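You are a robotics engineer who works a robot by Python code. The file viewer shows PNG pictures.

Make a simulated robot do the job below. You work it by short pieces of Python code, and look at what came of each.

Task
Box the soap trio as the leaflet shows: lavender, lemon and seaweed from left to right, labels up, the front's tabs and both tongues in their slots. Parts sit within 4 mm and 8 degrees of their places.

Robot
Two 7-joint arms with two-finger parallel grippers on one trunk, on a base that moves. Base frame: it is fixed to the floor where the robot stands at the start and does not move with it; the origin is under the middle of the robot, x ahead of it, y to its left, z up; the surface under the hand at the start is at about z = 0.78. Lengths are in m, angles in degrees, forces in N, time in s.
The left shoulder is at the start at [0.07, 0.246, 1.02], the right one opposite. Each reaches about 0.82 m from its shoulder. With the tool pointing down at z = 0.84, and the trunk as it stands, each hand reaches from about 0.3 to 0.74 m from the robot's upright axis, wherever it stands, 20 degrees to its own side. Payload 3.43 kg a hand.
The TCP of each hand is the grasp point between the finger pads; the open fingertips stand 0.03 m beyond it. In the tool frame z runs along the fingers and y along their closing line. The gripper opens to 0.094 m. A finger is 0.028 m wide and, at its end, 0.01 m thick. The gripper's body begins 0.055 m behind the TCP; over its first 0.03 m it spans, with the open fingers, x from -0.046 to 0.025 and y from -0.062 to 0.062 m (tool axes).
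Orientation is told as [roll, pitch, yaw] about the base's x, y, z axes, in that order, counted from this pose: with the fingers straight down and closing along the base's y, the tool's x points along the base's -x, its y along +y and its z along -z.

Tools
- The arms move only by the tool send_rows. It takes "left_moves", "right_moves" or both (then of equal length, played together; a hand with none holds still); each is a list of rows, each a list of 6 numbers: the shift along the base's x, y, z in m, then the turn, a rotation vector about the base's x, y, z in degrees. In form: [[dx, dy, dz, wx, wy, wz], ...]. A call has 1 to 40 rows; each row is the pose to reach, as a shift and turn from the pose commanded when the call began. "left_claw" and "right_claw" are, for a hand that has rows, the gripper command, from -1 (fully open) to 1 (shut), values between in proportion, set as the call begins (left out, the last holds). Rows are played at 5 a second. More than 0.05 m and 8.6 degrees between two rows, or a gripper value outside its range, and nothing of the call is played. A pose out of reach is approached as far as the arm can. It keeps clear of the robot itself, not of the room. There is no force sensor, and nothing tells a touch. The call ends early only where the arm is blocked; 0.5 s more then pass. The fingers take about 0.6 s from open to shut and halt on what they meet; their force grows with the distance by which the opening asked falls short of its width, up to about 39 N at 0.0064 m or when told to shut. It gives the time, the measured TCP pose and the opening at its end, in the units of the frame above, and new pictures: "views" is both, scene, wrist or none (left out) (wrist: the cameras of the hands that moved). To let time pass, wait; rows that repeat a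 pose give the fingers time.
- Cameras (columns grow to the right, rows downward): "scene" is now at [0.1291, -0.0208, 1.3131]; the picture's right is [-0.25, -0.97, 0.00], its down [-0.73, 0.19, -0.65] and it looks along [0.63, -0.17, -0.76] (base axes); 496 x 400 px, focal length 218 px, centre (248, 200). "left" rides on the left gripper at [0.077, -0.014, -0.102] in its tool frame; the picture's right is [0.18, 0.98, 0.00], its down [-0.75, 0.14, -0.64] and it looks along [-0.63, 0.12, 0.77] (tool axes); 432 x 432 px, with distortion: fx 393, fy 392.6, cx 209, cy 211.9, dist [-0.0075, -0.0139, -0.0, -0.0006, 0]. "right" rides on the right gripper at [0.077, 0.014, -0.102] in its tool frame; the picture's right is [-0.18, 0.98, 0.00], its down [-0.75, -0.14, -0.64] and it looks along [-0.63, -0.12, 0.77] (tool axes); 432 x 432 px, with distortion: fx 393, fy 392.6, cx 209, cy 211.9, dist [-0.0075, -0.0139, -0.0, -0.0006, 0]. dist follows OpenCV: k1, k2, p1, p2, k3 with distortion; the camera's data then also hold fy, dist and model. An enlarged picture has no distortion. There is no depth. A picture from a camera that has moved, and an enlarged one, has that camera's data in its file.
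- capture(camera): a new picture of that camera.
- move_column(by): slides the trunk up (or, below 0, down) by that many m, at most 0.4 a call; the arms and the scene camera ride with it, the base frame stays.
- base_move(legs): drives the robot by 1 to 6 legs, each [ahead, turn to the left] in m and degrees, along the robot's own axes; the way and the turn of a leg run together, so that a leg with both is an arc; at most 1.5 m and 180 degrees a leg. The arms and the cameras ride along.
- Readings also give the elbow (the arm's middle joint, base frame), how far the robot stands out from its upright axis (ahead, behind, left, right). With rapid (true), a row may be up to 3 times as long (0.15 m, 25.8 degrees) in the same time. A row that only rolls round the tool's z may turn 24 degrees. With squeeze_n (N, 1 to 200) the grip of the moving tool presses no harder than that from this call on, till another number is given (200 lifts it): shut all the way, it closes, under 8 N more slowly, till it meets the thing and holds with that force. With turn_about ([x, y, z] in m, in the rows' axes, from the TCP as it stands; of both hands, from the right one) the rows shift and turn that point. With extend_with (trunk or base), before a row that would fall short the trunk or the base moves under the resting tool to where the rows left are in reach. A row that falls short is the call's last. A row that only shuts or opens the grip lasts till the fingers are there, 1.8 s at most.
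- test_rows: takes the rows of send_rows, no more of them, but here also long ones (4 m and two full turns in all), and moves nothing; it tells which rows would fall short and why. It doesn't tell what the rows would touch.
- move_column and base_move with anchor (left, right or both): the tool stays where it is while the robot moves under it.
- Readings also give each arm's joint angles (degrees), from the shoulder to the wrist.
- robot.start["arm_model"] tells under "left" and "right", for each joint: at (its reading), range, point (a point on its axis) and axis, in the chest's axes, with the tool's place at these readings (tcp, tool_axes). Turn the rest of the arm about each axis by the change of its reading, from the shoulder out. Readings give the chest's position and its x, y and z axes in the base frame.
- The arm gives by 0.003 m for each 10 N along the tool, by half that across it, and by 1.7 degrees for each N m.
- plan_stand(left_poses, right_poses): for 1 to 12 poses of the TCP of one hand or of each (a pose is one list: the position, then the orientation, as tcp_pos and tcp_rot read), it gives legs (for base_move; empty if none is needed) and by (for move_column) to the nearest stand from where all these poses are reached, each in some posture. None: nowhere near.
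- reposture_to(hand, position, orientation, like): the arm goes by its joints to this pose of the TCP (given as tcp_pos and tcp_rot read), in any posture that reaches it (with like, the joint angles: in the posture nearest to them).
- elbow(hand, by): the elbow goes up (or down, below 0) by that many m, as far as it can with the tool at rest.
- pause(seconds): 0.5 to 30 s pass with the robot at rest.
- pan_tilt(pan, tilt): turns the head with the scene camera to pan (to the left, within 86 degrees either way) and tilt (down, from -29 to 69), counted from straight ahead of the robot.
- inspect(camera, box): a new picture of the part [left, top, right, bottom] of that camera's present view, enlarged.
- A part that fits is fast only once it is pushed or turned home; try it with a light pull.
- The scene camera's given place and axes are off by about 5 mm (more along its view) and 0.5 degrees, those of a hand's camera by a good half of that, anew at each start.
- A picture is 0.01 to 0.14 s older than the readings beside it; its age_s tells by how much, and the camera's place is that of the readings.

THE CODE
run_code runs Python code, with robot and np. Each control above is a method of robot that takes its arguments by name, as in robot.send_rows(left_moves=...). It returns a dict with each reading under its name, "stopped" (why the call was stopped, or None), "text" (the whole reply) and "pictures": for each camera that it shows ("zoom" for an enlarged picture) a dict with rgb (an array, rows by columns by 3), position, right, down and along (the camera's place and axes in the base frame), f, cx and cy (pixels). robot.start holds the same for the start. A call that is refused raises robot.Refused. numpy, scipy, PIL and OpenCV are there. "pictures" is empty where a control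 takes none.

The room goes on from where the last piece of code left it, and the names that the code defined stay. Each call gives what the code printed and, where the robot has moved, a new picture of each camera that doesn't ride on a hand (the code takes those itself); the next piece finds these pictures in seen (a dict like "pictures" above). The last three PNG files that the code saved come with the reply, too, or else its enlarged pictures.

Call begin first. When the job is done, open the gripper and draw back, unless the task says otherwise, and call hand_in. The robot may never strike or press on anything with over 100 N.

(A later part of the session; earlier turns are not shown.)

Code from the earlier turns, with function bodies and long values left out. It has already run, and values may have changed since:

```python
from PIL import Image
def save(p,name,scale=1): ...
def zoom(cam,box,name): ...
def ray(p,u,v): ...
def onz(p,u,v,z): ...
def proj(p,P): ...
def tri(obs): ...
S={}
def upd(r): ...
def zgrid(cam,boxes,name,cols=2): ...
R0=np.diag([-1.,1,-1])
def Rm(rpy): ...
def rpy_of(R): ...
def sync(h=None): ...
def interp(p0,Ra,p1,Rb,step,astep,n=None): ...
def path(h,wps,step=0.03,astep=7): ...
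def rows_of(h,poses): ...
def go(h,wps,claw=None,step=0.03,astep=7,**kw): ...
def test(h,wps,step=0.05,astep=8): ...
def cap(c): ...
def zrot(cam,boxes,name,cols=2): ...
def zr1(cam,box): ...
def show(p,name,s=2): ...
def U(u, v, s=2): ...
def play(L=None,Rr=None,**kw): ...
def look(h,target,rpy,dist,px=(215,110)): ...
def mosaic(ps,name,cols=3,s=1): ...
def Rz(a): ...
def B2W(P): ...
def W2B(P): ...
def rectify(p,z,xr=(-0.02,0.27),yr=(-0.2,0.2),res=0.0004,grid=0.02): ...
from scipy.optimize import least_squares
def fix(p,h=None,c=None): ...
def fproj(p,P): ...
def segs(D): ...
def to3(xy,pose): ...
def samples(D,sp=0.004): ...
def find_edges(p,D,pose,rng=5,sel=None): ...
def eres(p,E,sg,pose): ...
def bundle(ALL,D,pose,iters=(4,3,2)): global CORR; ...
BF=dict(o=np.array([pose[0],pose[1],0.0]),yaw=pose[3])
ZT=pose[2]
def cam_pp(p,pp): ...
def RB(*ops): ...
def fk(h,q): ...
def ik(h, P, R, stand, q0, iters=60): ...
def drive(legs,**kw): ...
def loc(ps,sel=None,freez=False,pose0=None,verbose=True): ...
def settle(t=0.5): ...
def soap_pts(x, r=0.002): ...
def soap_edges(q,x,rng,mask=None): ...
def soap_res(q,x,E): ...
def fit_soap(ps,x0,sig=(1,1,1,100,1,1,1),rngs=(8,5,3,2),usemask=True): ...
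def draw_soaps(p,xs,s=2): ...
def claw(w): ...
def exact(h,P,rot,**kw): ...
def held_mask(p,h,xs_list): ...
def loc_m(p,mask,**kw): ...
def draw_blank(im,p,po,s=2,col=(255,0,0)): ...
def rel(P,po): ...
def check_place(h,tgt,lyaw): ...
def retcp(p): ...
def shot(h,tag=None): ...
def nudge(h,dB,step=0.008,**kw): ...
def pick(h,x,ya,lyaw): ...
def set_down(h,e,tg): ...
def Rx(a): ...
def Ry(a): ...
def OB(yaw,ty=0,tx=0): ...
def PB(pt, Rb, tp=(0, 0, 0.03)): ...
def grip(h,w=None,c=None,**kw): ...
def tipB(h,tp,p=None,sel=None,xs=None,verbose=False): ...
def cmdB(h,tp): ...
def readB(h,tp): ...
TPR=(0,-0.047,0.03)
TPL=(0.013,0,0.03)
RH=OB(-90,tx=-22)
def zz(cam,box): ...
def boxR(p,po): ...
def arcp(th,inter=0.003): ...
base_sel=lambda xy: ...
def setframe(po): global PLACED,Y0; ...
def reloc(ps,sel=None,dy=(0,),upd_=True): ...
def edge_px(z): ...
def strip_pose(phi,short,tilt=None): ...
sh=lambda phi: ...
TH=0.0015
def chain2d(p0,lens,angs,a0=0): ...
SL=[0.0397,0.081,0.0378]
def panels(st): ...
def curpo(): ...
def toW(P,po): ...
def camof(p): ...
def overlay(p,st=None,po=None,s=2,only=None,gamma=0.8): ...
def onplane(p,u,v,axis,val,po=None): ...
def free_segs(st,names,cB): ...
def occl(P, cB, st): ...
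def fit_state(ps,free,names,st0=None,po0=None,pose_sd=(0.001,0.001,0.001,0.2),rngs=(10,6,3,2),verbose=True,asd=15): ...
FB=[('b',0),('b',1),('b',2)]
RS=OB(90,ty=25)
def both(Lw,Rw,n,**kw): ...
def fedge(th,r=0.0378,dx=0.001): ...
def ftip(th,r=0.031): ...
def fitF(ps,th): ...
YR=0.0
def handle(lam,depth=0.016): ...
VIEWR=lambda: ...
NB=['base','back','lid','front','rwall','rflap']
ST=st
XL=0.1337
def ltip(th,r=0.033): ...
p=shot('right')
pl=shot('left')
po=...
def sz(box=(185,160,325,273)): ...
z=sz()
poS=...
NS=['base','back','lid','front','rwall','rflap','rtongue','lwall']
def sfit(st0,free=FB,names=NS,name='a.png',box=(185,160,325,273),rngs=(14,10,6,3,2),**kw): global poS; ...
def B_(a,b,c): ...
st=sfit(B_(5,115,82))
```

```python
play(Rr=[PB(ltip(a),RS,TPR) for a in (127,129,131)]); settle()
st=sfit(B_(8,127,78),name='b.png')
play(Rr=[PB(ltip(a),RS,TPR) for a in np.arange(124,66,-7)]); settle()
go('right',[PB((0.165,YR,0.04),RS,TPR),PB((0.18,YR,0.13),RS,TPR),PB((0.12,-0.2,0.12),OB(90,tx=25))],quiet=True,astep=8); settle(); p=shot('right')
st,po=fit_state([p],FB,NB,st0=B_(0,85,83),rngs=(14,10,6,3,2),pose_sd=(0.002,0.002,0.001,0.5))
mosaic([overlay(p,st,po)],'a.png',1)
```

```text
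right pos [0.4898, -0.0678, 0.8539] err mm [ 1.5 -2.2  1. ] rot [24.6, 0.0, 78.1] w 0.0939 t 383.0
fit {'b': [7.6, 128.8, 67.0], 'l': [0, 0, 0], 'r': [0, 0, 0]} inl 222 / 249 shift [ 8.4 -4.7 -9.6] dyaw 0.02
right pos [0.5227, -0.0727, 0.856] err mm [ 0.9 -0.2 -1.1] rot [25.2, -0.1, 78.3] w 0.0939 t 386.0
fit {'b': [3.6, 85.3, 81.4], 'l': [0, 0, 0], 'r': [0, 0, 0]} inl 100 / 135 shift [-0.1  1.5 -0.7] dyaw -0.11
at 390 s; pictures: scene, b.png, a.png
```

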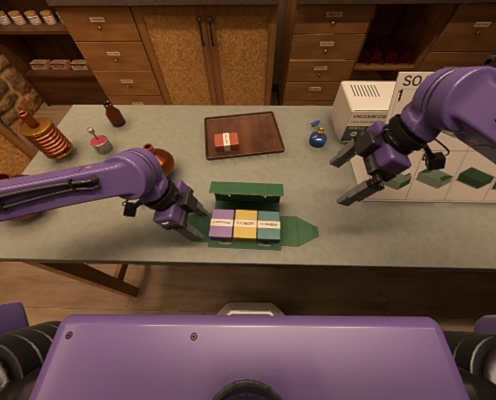

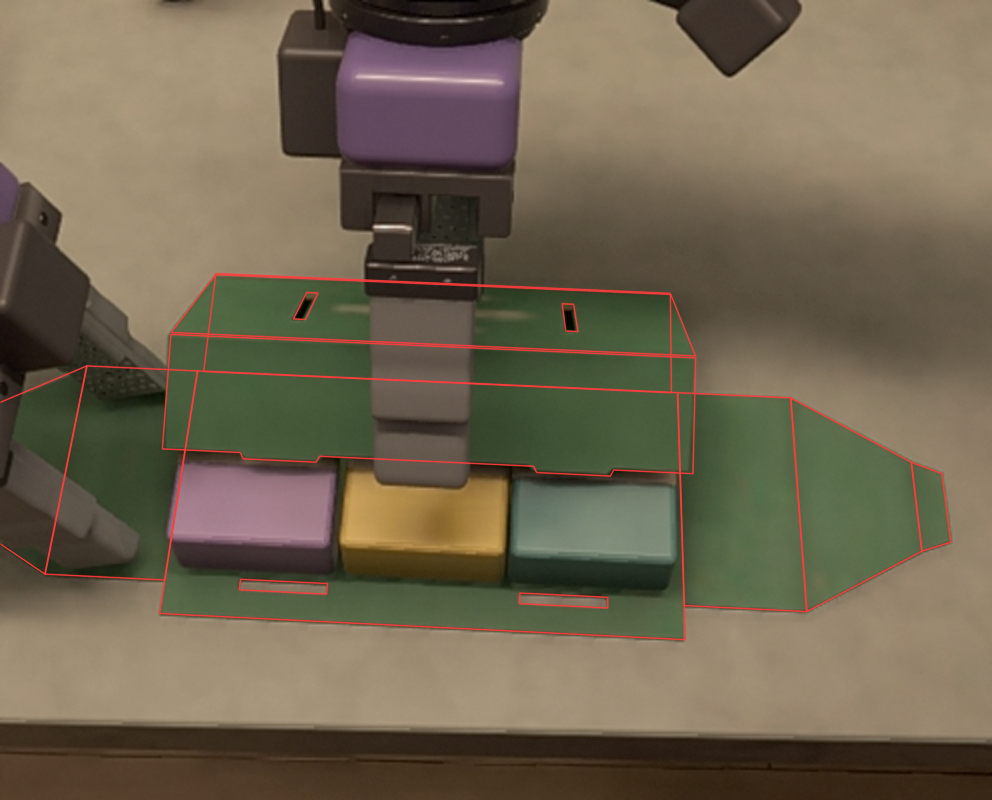

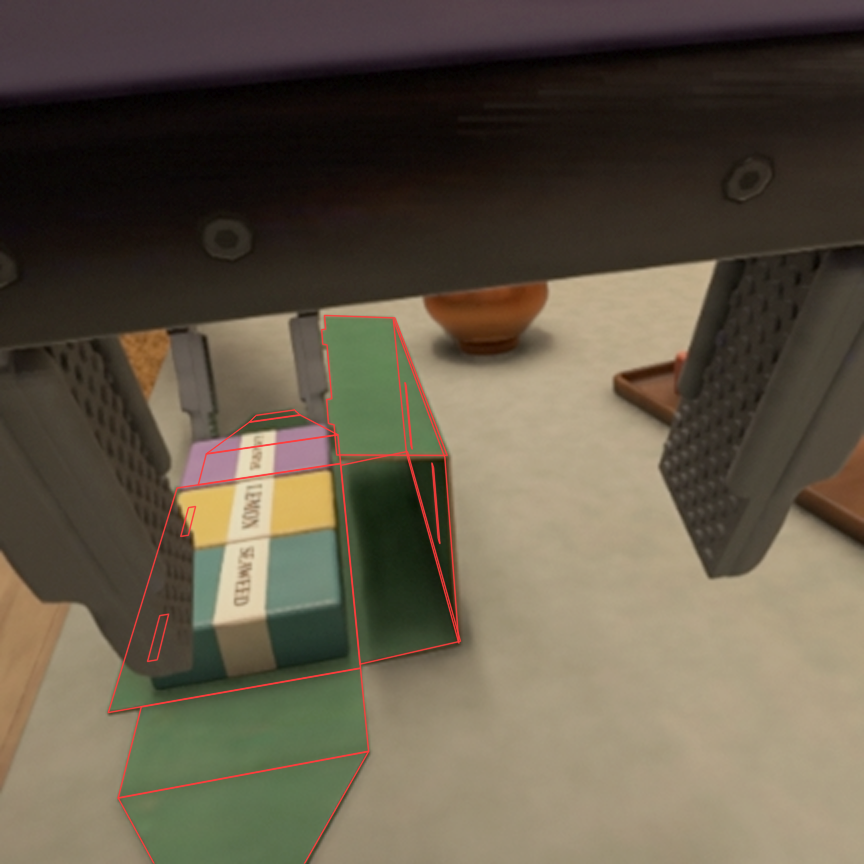

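```python
ST=st
RN=OB(0,ty=15); TPN=(0.0135,0,0.03); YR=0.005
wp=[PB((0.16,-0.15,0.15),OB(45),TPN),PB((0.17,YR,0.13),RN,TPN),PB((0.155,YR,0.02),RN,TPN),PB((0.142,YR,0.008),RN,TPN)]
t=test('right',wp)
def btip(ang,R): 
    t=np.radians(ang); return PB((0.094+R*np.cos(t),YR,R*np.sin(t)-0.0007),RN,TPN)
if 'every row' in t['text']:
    go('right',wp[:2],claw=claw(0.004),astep=8,quiet=True); go('right',wp[2:],step=0.015); settle()
    go('right',[btip(12.5,0.0385)],step=0.002); 
    play(Rr=[btip(a,0.0382) for a in np.arange(15,41,2.5)]); settle()
    st=sfit(B_(28,92,81))
```

```text
every row is in reach
right pos [0.5666, -0.0773, 0.8138] err mm [-0.6 -0.5 -0.3] rot [0.1, 15.0, -11.8] w 0.0037 t 396.2
right pos [0.5579, -0.076, 0.8135] err mm [ 0.9 -1.3 -0.3] rot [0.2, 14.8, -11.8] w 0.0037 t 398.3
right pos [0.5496, -0.0734, 0.8307] err mm [ 0.8 -0.4  0.7] rot [0.2, 15.0, -11.8] w 0.0037 t 401.0
fit {'b': [-2.1, 118.9, 80.8], 'l': [0, 0, 0], 'r': [0, 0, 0]} inl 172 / 190 shift [ 7.9 -4.  -8.4] dyaw -0.04
at 401 s; pictures: scene, a.png
```

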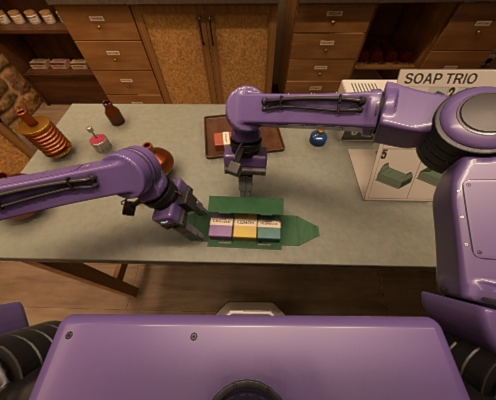

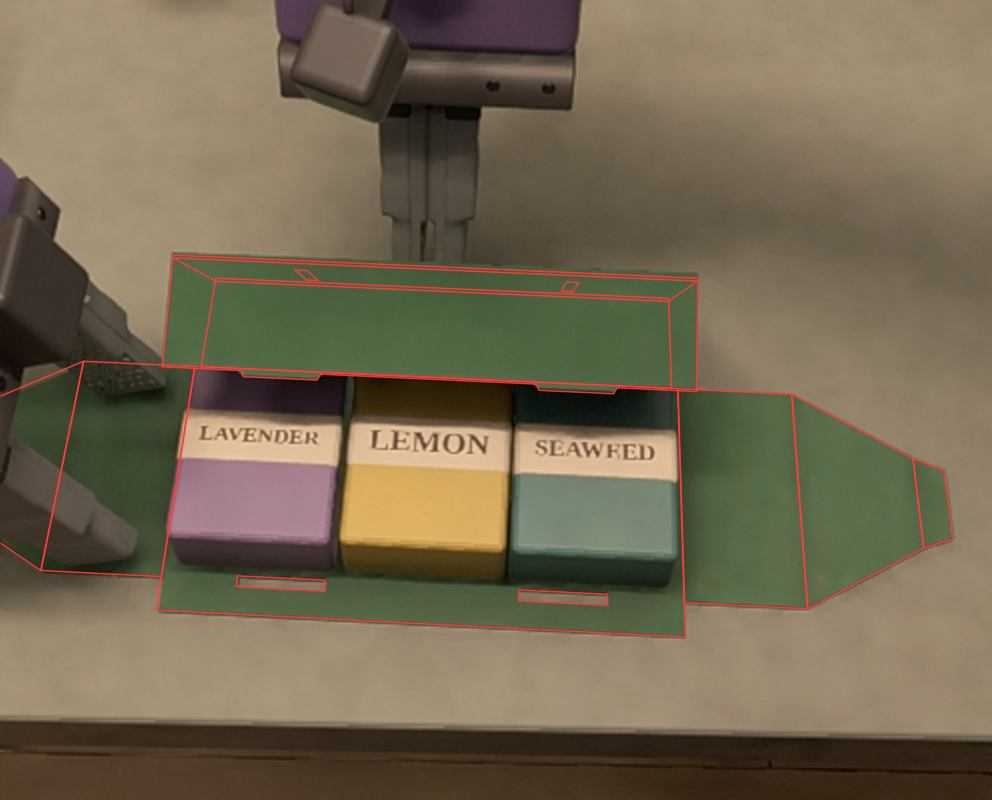

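```python
pl=shot('left'); p=shot('right')
mosaic([overlay(pl,B_(20,95,81)),overlay(p,B_(20,95,81))],'a.png',2,0.75)
```

```text
at 401 s; pictures: a.png
```

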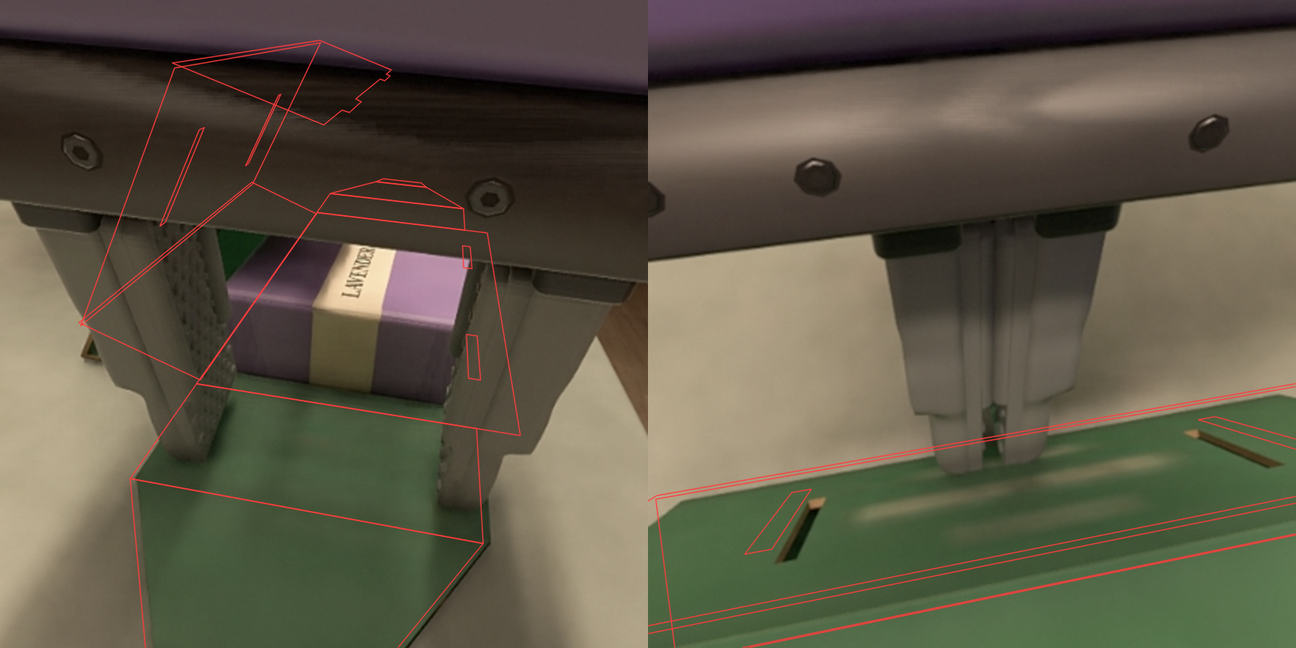

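```python
go('right',[PB((0.15,YR,0.03),RN,TPN)],step=0.005,quiet=True); go('right',[PB((0.175,YR,0.06),RN,TPN),PB((0.175,-0.02,0.14),RN,TPN)],quiet=True)
def lidgrip(th1,th2=85.3,back=0.0,beta=55,r=0.036,Y=-0.062):
    pts,ds=chain2d((0.094,-TH/2),SL,[th1,th2,0]); q=pts[1]+ds[1]*r
    Rb=Ry(-(th1+th2-90))@Rx(beta)@Rz(90)@R0
    return PB((q[0],Y,q[1]),Rb,(0,0,0.03+back))
wp=[PB((0.135,-0.15,0.15),OB(70,tx=20)),lidgrip(3.6,back=0.06),lidgrip(3.6)]+[lidgrip(a) for a in (20,40,60)]
t=test('right',wp)
```

```text
right hand would fall short: row 23, 24, 25, 26 (row 23: joint 4 at its end (1 is at the shoulder); short by 0.005 m and 3.0 degrees; the last pose is in reach with the trunk moved by 0.1 m; with extend_with the robot looks for a place from which the rows are in reach)
at 405 s; pictures: scene
```

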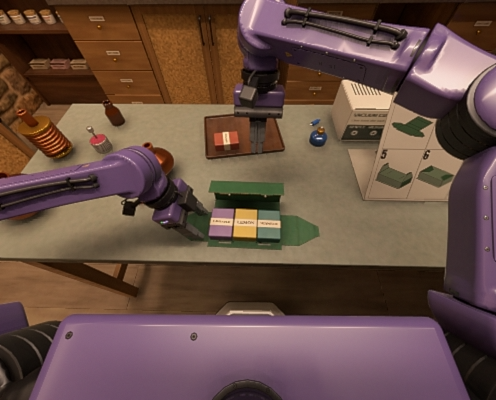

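```python
nudge('left',[0,0,0.012],step=0.004,quiet=True); nudge('left',[0,0.02,0.06],step=0.02,quiet=True)
go('left',[PB((0.16,0.18,0.11),RH,TPL)],quiet=True,claw=-1)
go('right',[PB((0.16,-0.17,0.15),OB(70,tx=20))],quiet=True,astep=8)
r=drive([[-0.08,0]])
go('left',[PB((0.085,0.18,0.08),RH,TPL)],quiet=True); go('right',[PB((0.10,-0.18,0.10),OB(90,tx=25))],quiet=True,claw=-1); settle()
pl=shot('left'); p=shot('right')
NA=['base','back','lid','front','rwall','rflap','lwall','lflap','ltongue','rtongue']
st,po=fit_state([p,pl],FB,NA,st0=B_(3,85,82),rngs=(14,10,6,3,2),pose_sd=(0.003,0.003,0.001,1))
mosaic([overlay(pl,st,po),overlay(p,st,po)],'a.png',2,0.75)
```

```text
None [0.041, -0.0076, -8.5] []
fit {'b': [2.3, 87.4, 78.8], 'l': [0, 0, 0], 'r': [0, 0, 0]} inl 200 / 296 shift [-0.7 -0.7  0.2] dyaw 0.24
at 416 s; pictures: scene, a.png
```

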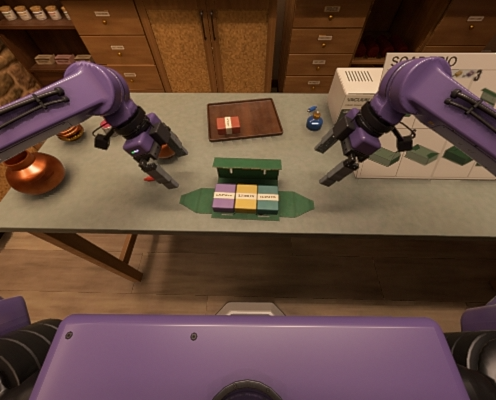

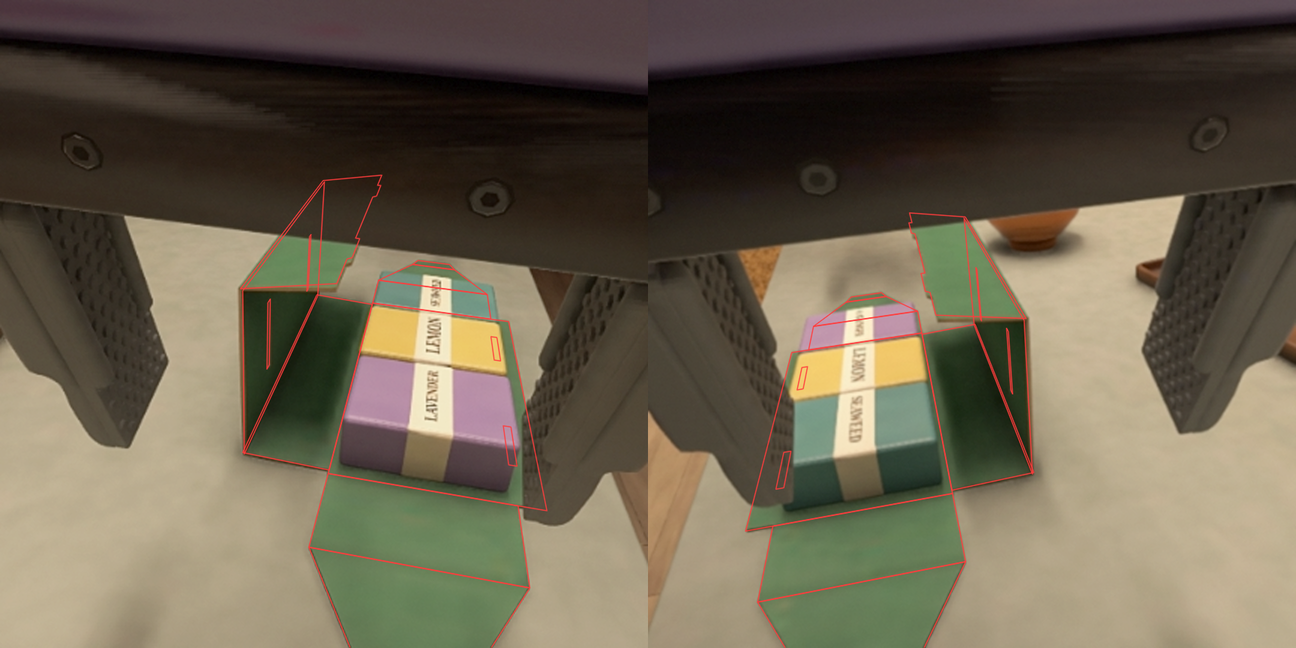

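```python
ST=st; setframe(po)
ims=[]
for q in (pl,p):
    s_,po_=fit_state([q],FB,NA,st0=st,pose_sd=(0.003,0.003,0.003,1))
    xs=[np.r_[toW([0.0533,y,0.0268],po_),po_[3],0.075,0.055,0.027] for y in (-0.0568,0,0.0568)]
    ims.append(draw_soaps(q,xs))
mosaic(ims,'a.png',2,0.75)
go('left',[PB((0.053,0.122,0.06),RH,TPL)],quiet=True,claw=claw(0.055)); settle()
go('left',[PB((0.053,0.122,0.006),RH,TPL)],quiet=True,step=0.02); go('left',[PB((0.053,0.122,-0.005),RH,TPL)],step=0.004)
T1,T2=2.5,87
wp=[lidgrip(T1,T2,back=0.06),lidgrip(T1,T2)]+[lidgrip(a,T2) for a in (20,40,60)]
t=test('right',wp)
if 'every row' in t['text']:
    go('right',wp[:1],claw=claw(0.026),astep=8); settle(); p=shot('right'); mosaic([overlay(p)],'b.png',1)
```

```text
frame {'o': array([ 0.4058, -0.0493,  0.    ]), 'yaw': np.float64(-11.420695666415808)}
fit {'b': [2.5, 87.5, 78.7], 'l': [0, 0, 0], 'r': [0, 0, 0]} inl 116 / 152 shift [-0.1 -0.7 -0.3] dyaw -0.03
fit {'b': [2.1, 87.3, 77.3], 'l': [0, 0, 0], 'r': [0, 0, 0]} inl 117 / 159 shift [-0.1  1.7 -0.9] dyaw -0.08
left pos [0.4817, 0.0589, 0.8146] err mm [-0.1 -0.1  6.3] rot [0.0, -22.0, -101.4] w 0.0544 t 420.1
every row is in reach
right pos [0.5115, -0.2075, 0.8692] err mm [ 0.8  1.4 -0.1] rot [0.5, -54.8, 78.1] w 0.0258 t 422.2
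at 423 s; pictures: scene, a.png, b.png
```

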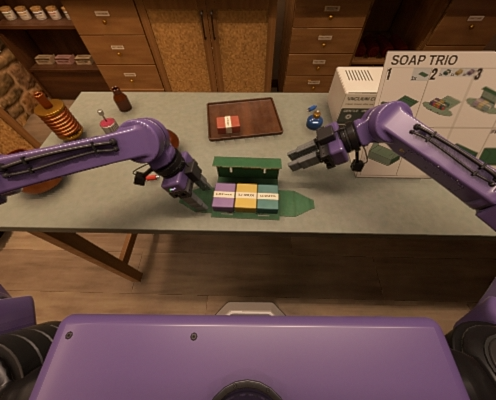

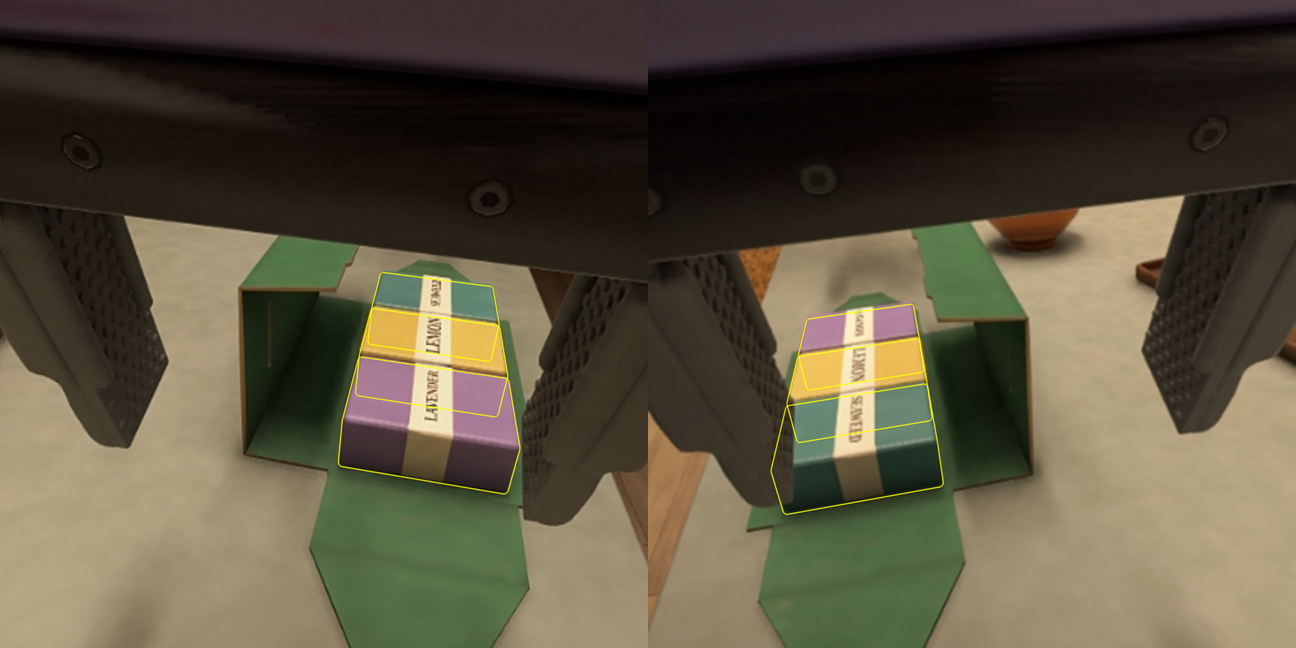

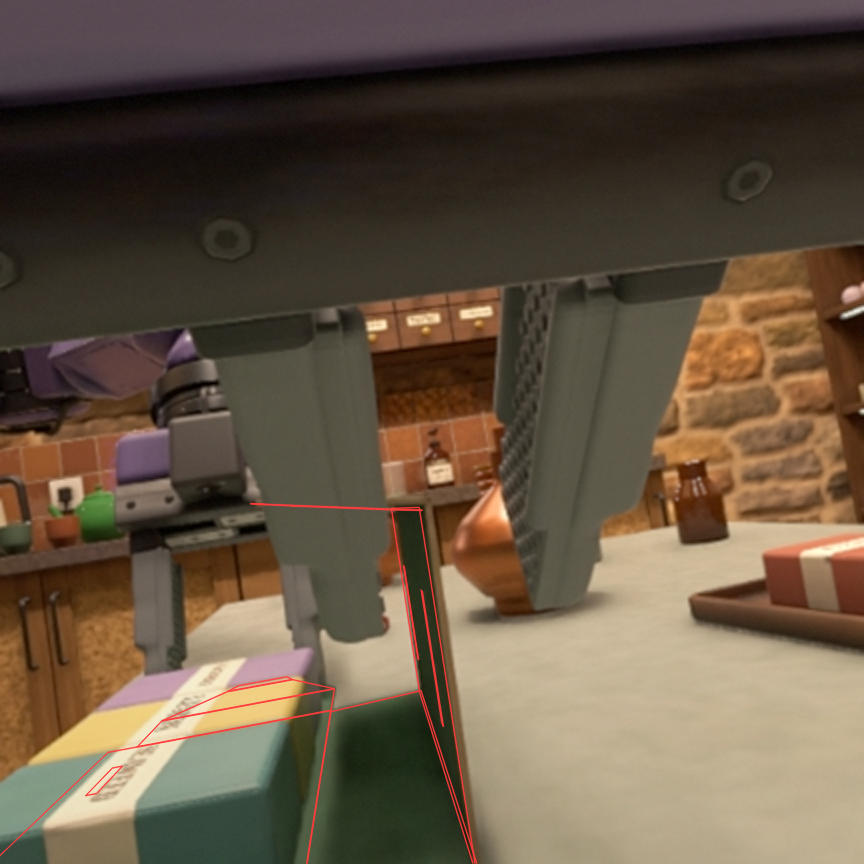

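```python
_lg=lidgrip
def lidgrip(th1,th2=87,back=0.0,beta=55,r=0.036,Y=-0.062):
    pts,ds=chain2d((0.094,0),SL,[th1,th2,0]); nout=np.array([ds[1][1],-ds[1][0]]); q=pts[1]+ds[1]*r+nout*0.0008
    Rb=Ry(-(th1+th2-90))@Rx(beta)@Rz(90)@R0
    return PB((q[0],Y,q[1]),Rb,(0,0,0.03+back))
go('right',[lidgrip(T1)],step=0.012); grip('right',c=1,squeeze_n=15); settle(); print(S['right_width'])
play(Rr=[lidgrip(a) for a in np.arange(5,31,2.5)]); settle(); pl=shot('left'); p=shot('right')
mosaic([overlay(pl,B_(30,87,80)),overlay(p,B_(30,87,80))],'a.png',2,0.75)
```

```text
right pos [0.5223, -0.1616, 0.8354] err mm [ 1.3 -0.7 -0.2] rot [0.6, -54.8, 78.0] w 0.0258 t 424.1
right pos [0.522, -0.1611, 0.8352] err mm [ 1.  -0.2 -0.4] rot [1.1, -54.8, 78.0] w 0.0053 t 426.0
0.0053
right pos [0.4923, -0.1525, 0.8493] err mm [0.7 2.4 1. ] rot [-41.4, -46.6, 111.4] w 0.0053 t 429.2
at 430 s; pictures: scene, a.png
```

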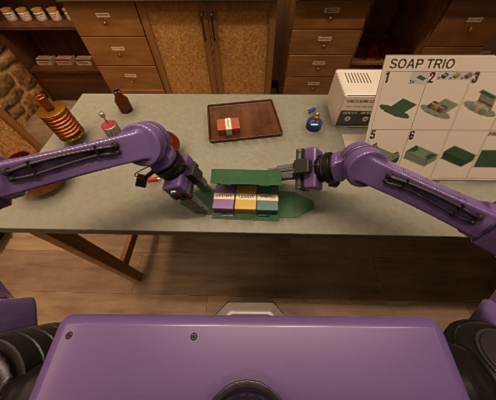

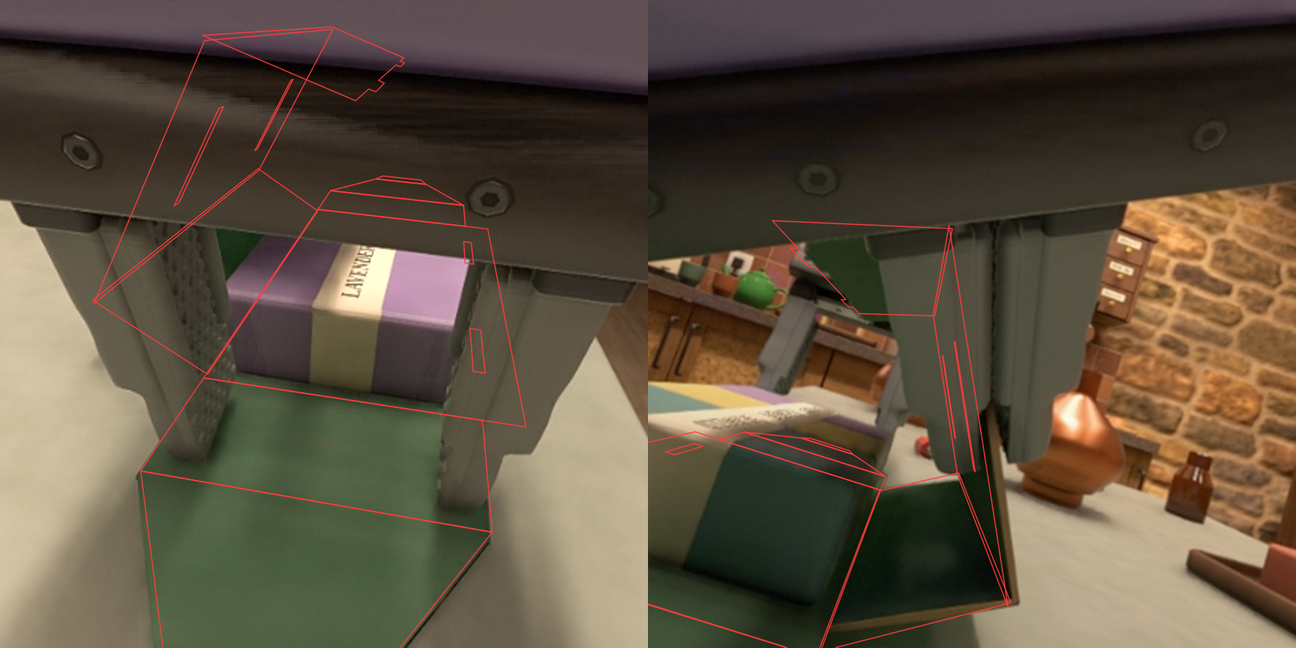

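```python
def lg2(a,**kw):
    P,R=lidgrip(a,**kw); return (P-np.array([0,0,0.002]),R)
play(Rr=[lg2(a) for a in np.arange(32.5,61,2.5)]); settle(); pl=shot('left'); p=shot('right'); z=sz((180,140,320,253))
mosaic([overlay(pl,B_(60,87,80)),overlay(p,B_(60,87,80))],'a.png',2,0.75); save(z,'b.png',2)
```

```text
right pos [0.4595, -0.1462, 0.842] err mm [ 2.5  1.7 -0.7] rot [-69.8, -26.2, 128.9] w 0.0053 t 432.7
at 433 s; pictures: scene, a.png, b.png
```

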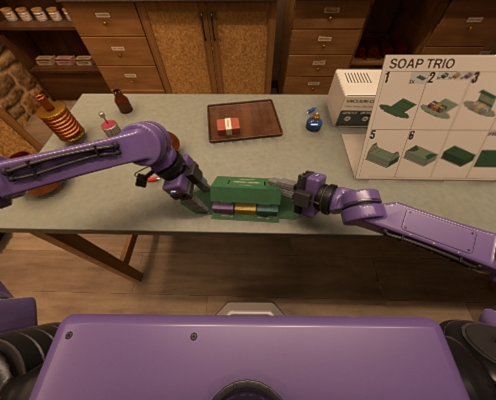

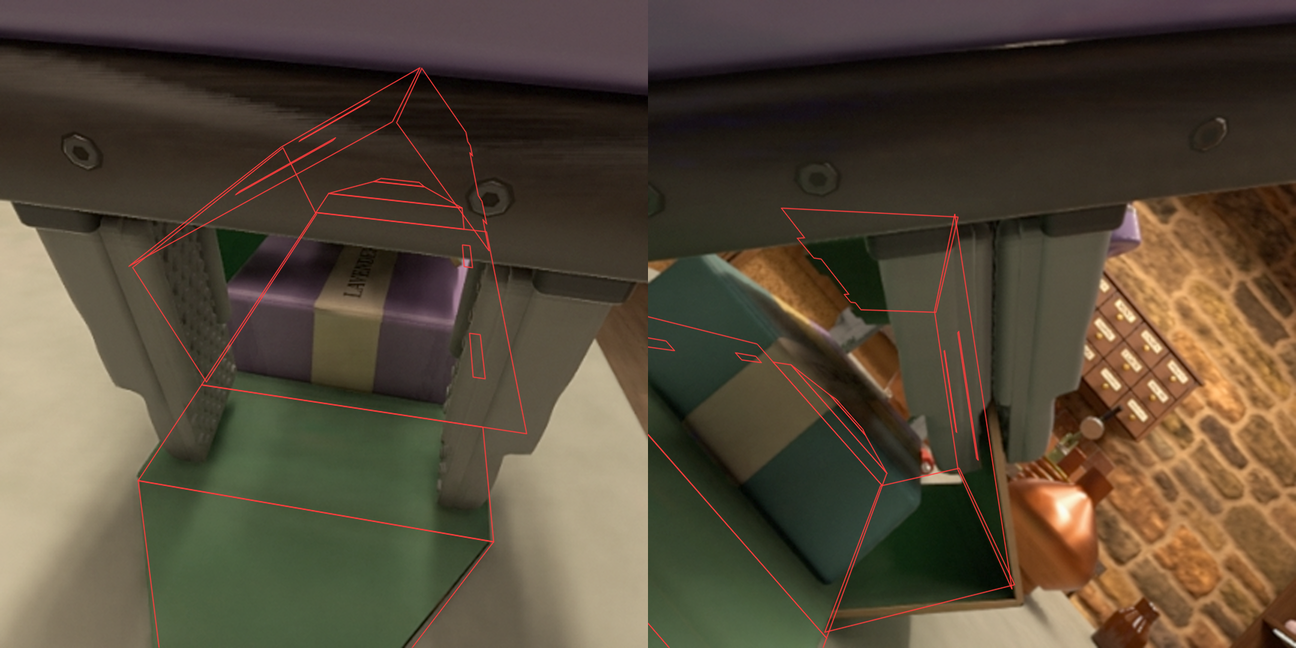

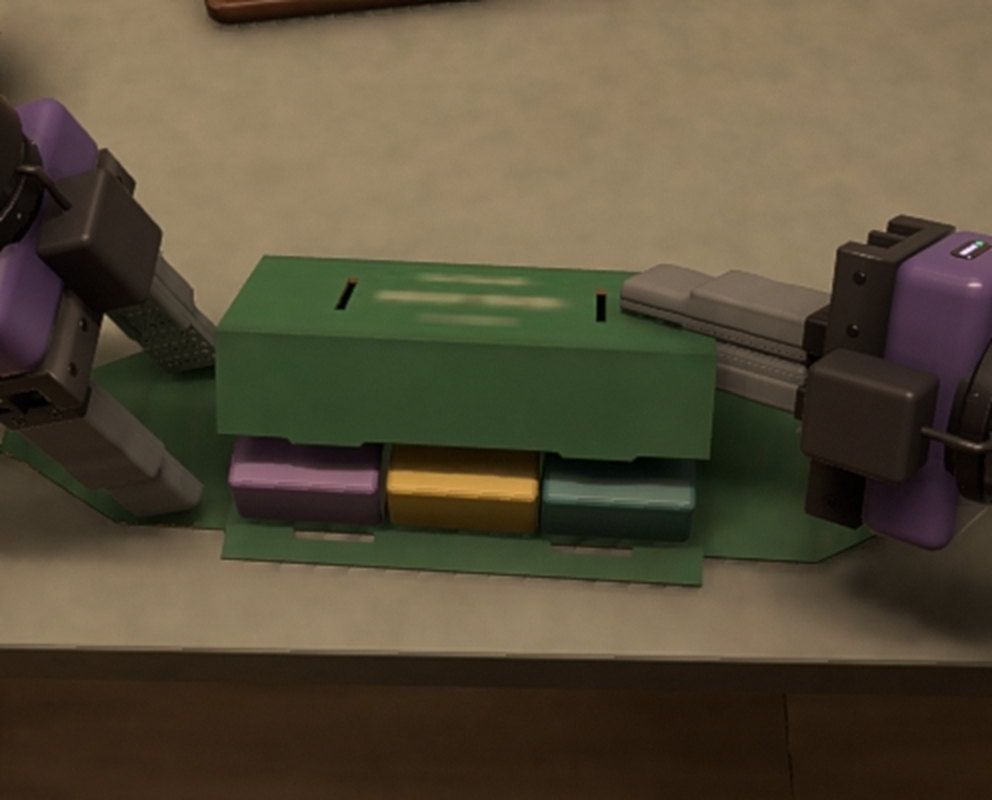

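```python
play(Rr=[lg2(a) for a in np.arange(56,31,-4)],quiet=True); grip('right',w=0.024,squeeze_n=200,quiet=True); settle()
go('right',[lidgrip(32,back=0.07)],step=0.015,quiet=True)
go('right',[PB((0.075,-0.18,0.09),OB(90,tx=30))],quiet=True,astep=8,claw=-1); settle(); p=shot('right')
st,po=fit_state([p],FB,NB,st0=B_(33,88,80),rngs=(16,10,6,3,2),pose_sd=(0.002,0.002,0.002,0.5))
mosaic([overlay(p,st,po)],'a.png',1); print(chain2d((0.094,0),SL,st['b'])[0])
```

```text
fit {'b': [27.3, 85.5, 82.2], 'l': [0, 0, 0], 'r': [0, 0, 0]} inl 119 / 176 shift [0.1 2.  0.1] dyaw -0.78
[array([0.094, 0.   ]), array([0.1293, 0.0182]), array([0.0979, 0.0929]), array([0.0614, 0.0831])]
at 441 s; pictures: scene, a.png
```

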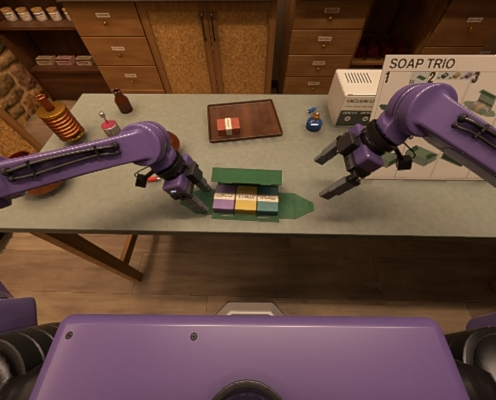

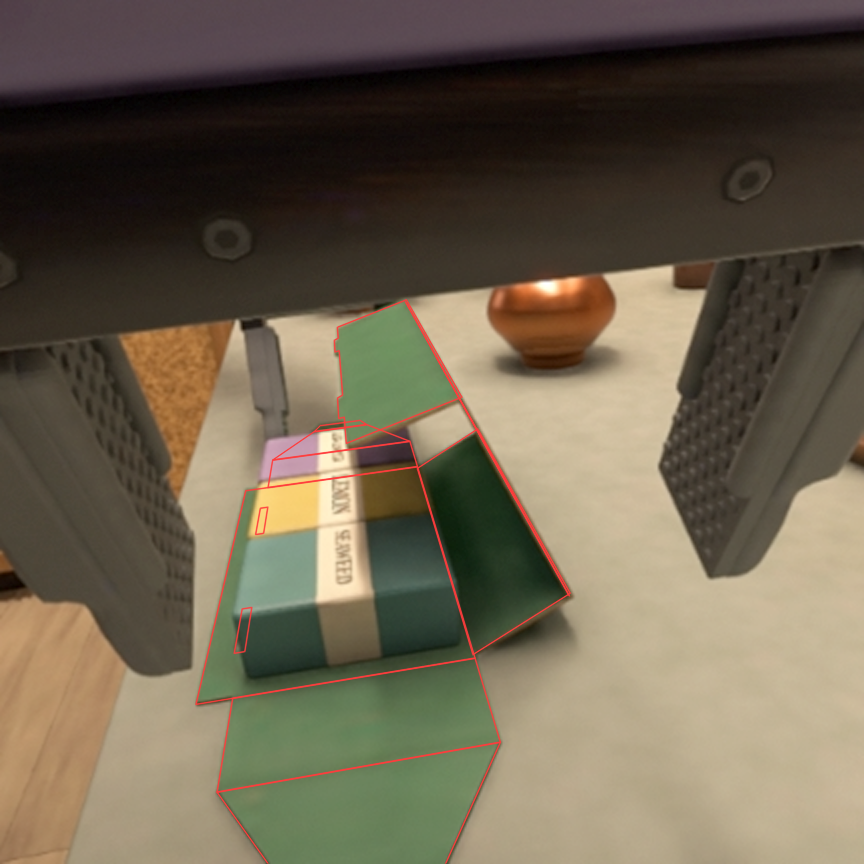

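```python
ST=st; setframe(np.r_[B2W([0,0.001,0])[:2],ZT,BF['yaw']-0.6])
def wtip(th,dx=0.0):
    t=np.radians(th); xc=0.094+0.0397*np.cos(t)+0.001*np.sin(t); zc=0.0397*np.sin(t)-0.001*np.cos(t)-0.0004; zt=max(zc-0.010,0.0078)
    X=max(xc-(zc-zt)*0.268,0.094+zt/np.tan(t)+0.001/np.sin(t))
    return PB((X+dx,YR,zt),RN,TPN)
YR=0.005
wp=[PB((0.15,-0.15,0.15),OB(45),TPN),PB((0.165,YR,0.13),RN,TPN),PB((0.15,YR,0.02),RN,TPN),wtip(27,0.008)]
t=test('right',wp+[wtip(60),wtip(92)])
if 'every row' in t['text']:
    go('right',wp[:2],claw=claw(0.004),astep=8,quiet=True); go('right',wp[2:],step=0.015,quiet=True)
    play(Rr=[wtip(a) for a in np.arange(27,69,4.1)]); settle()
    SB=(185,160,305,257); poS=np.r_[B2W([0.008,-0.004,0])[:2],ZT-0.009,BF['yaw']]
    st=sfit(B_(66,88,82),box=SB); print(chain2d((0.094,0),SL,st['b'])[0]); pl=shot('left'); mosaic([overlay(pl,st)],'b.png',1)
```

```text
frame {'o': array([ 0.406 , -0.0483,  0.    ]), 'yaw': np.float64(-12.020695666415808)}
every row is in reach
right pos [0.5347, -0.0702, 0.8331] err mm [ 2.5 -0.1  0.9] rot [-0.1, 14.8, -12.0] w 0.0041 t 449.4
fit {'b': [77.2, 72.5, 95.4], 'l': [0, 0, 0], 'r': [0, 0, 0]} inl 179 / 198 shift [  7.   -5.  -10.5] dyaw -0.61
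[array([0.094, 0.   ]), array([0.1028, 0.0387]), array([0.0328, 0.0795]), array([0.0169, 0.0452])]
at 450 s; pictures: scene, a.png, b.png
```

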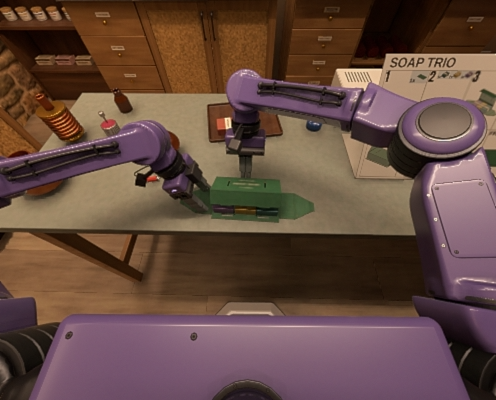

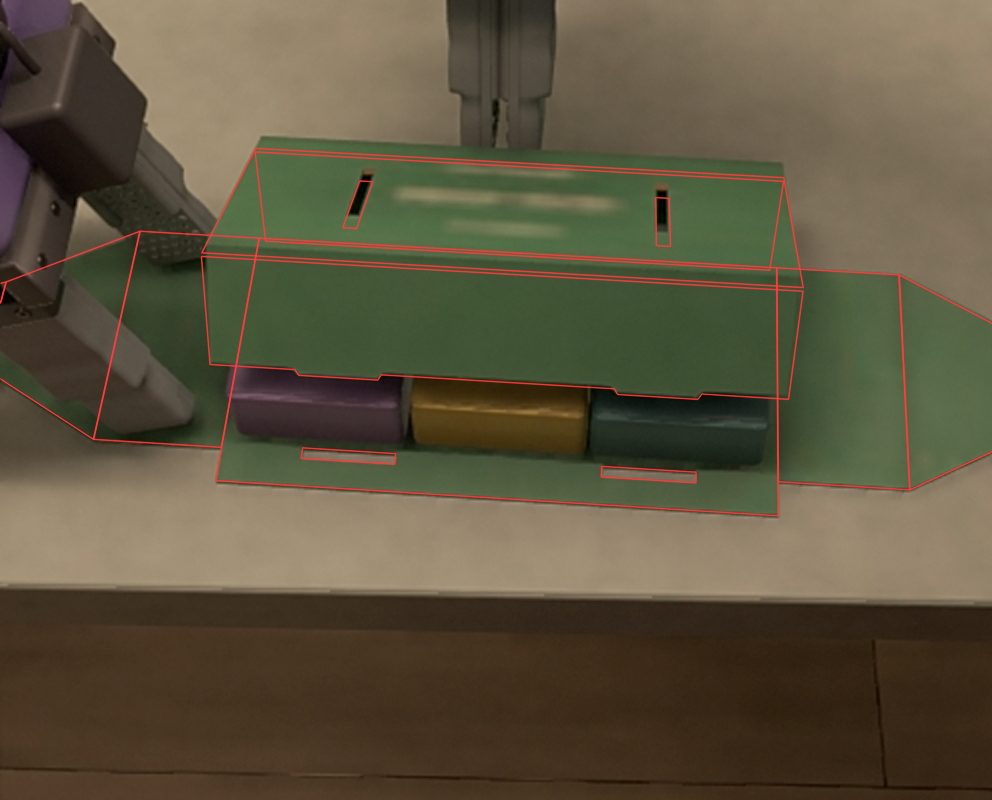

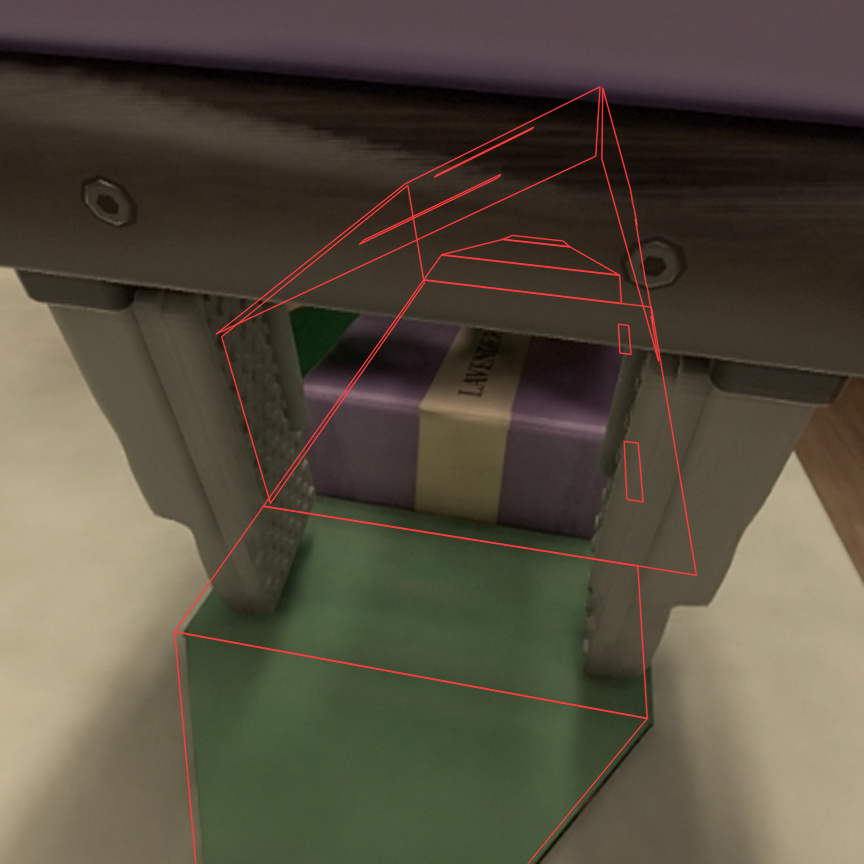

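```python
_fs=free_segs
def free_segs(st,names,cB):
    out=_fs(st,names,cB)
    if 'lidback' in names:
        os_,nn=panels(st)['lid']; o=os_[0]-nn*TH/2; out.append((o[0],o[1],o.mean(0),1))
    return out
NS=NS+['lidback']
st=sfit(B_(63,88,83),box=SB,name=None)
play(Rr=[wtip(a) for a in np.arange(71,87,3)]); settle()
st=sfit(B_(82,89,83),box=SB); print(chain2d((0.094,0),SL,st['b'])[0]); pl=shot('left'); mosaic([overlay(pl,st)],'b.png',1)
```

```text
fit {'b': [77.4, 71.8, 94.6], 'l': [0, 0, 0], 'r': [0, 0, 0]} inl 177 / 205 shift [  7.1  -5.  -10.8] dyaw -0.62
right pos [0.5263, -0.0671, 0.8357] err mm [4.  0.9 0.4] rot [-0.1, 14.8, -12.1] w 0.0041 t 451.7
fit {'b': [63.2, 103.7, 41.5], 'l': [0, 0, 0], 'r': [0, 0, 0]} inl 147 / 187 shift [  7.   -5.1 -10.7] dyaw -0.64
[array([0.094, 0.   ]), array([0.1119, 0.0354]), array([0.033 , 0.0538]), array([-0.0002,  0.0359])]
at 452 s; pictures: scene, a.png, b.png
```

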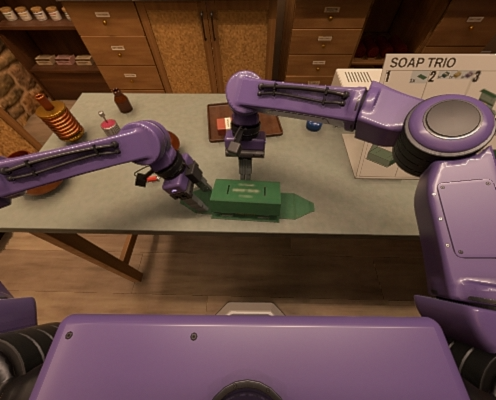

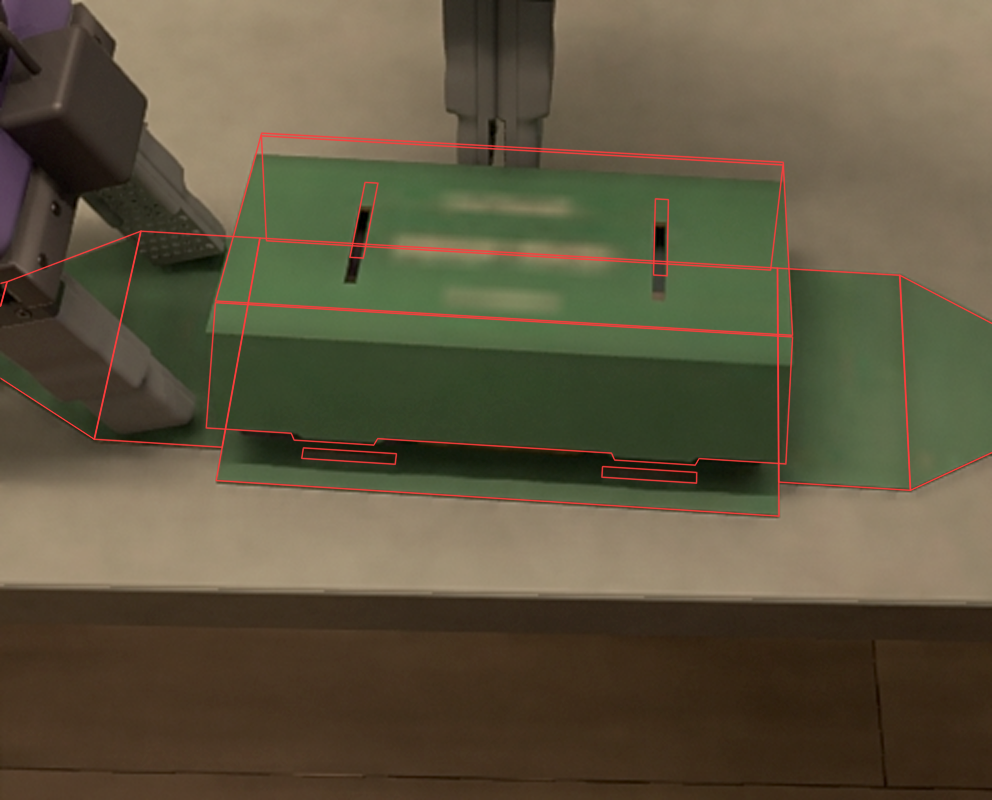

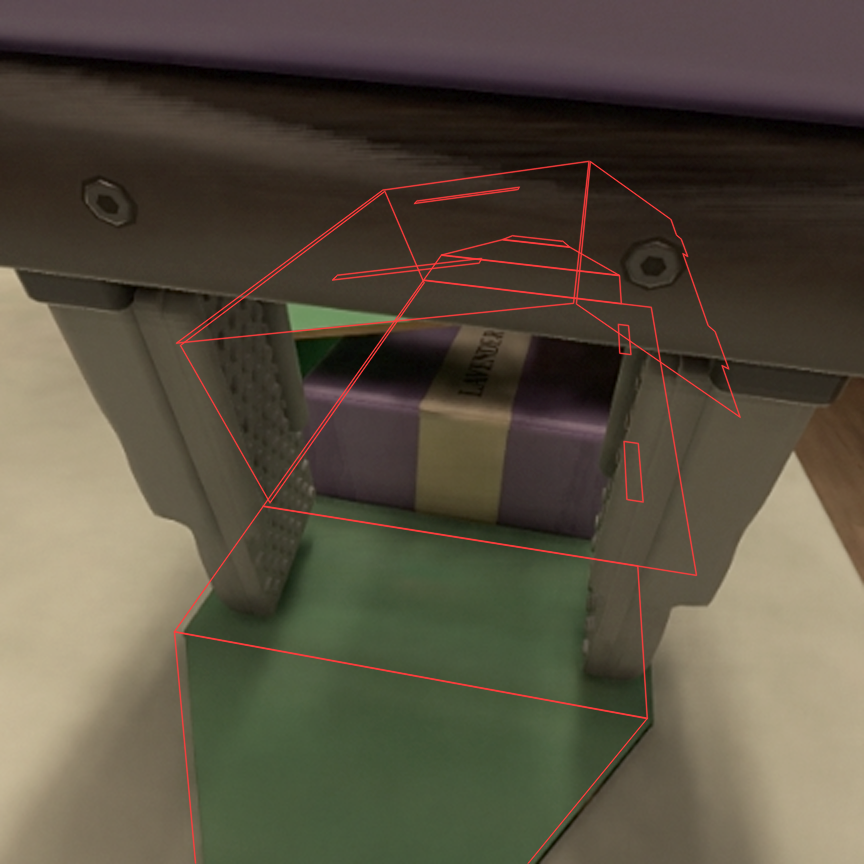

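```python
def corner_fit(z,po,pts,st0,s=2):
    # pts: name -> pixel in the doubled picture; names: b/f/e (back top, front top, front lower edge) + l/r
    def model(a):
        P,ds=chain2d((0.094,-TH/2),SL,a); out={}
        no=lambda k: np.array([ds[k][1],-ds[k][0]])*TH/2
        for n,q in (('b',P[1]+no(0)+no(1)),('f',P[2]+no(1)+no(2)),('e',P[3]+no(2))):
            out[n+'l']=(q[0],0.0867,q[1]); out[n+'r']=(q[0],-0.0867,q[1])
        return out
    def f(a):
        m=model(a); return np.concatenate([(fproj(z,toW(m[k],po))[0]+0.5)*s-0.5-np.array(v) for k,v in pts.items()]+[[(a[2]-st0[2])/5]])
    sol=least_squares(f,st0); print(np.round(sol.x,1),np.round(sol.fun,1),np.round(np.array(chain2d((0.094,0),SL,sol.x)[0])*1000,1).tolist()); return sol.x
z=sz(SB)
a=corner_fit(z,poS,dict(bl=(258,155),br=(785,181),fl=(207,332),fr=(792,365),el=(222,429),er=(783,463)),[80,88,83])
print(readB('right',TPN)*1000,cmdB('right',TPN)*1000)
Image.fromarray(overlay(z,B_(*a),poS)).save('a.png')
```

```text
[81.  86.8 83. ] [-3.1 -3.  -0.7  0.8 -0.1 -0.6  1.7  1.7 -4.2 -0.9 -4.2 -0.1 -0. ] [[94.0, 0.0], [100.2, 39.2], [21.0, 56.3], [8.6, 20.6]]
[100.7197   6.6232  29.7811] [97.0397  5.     29.1335]
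at 452 s; pictures: a.png
```

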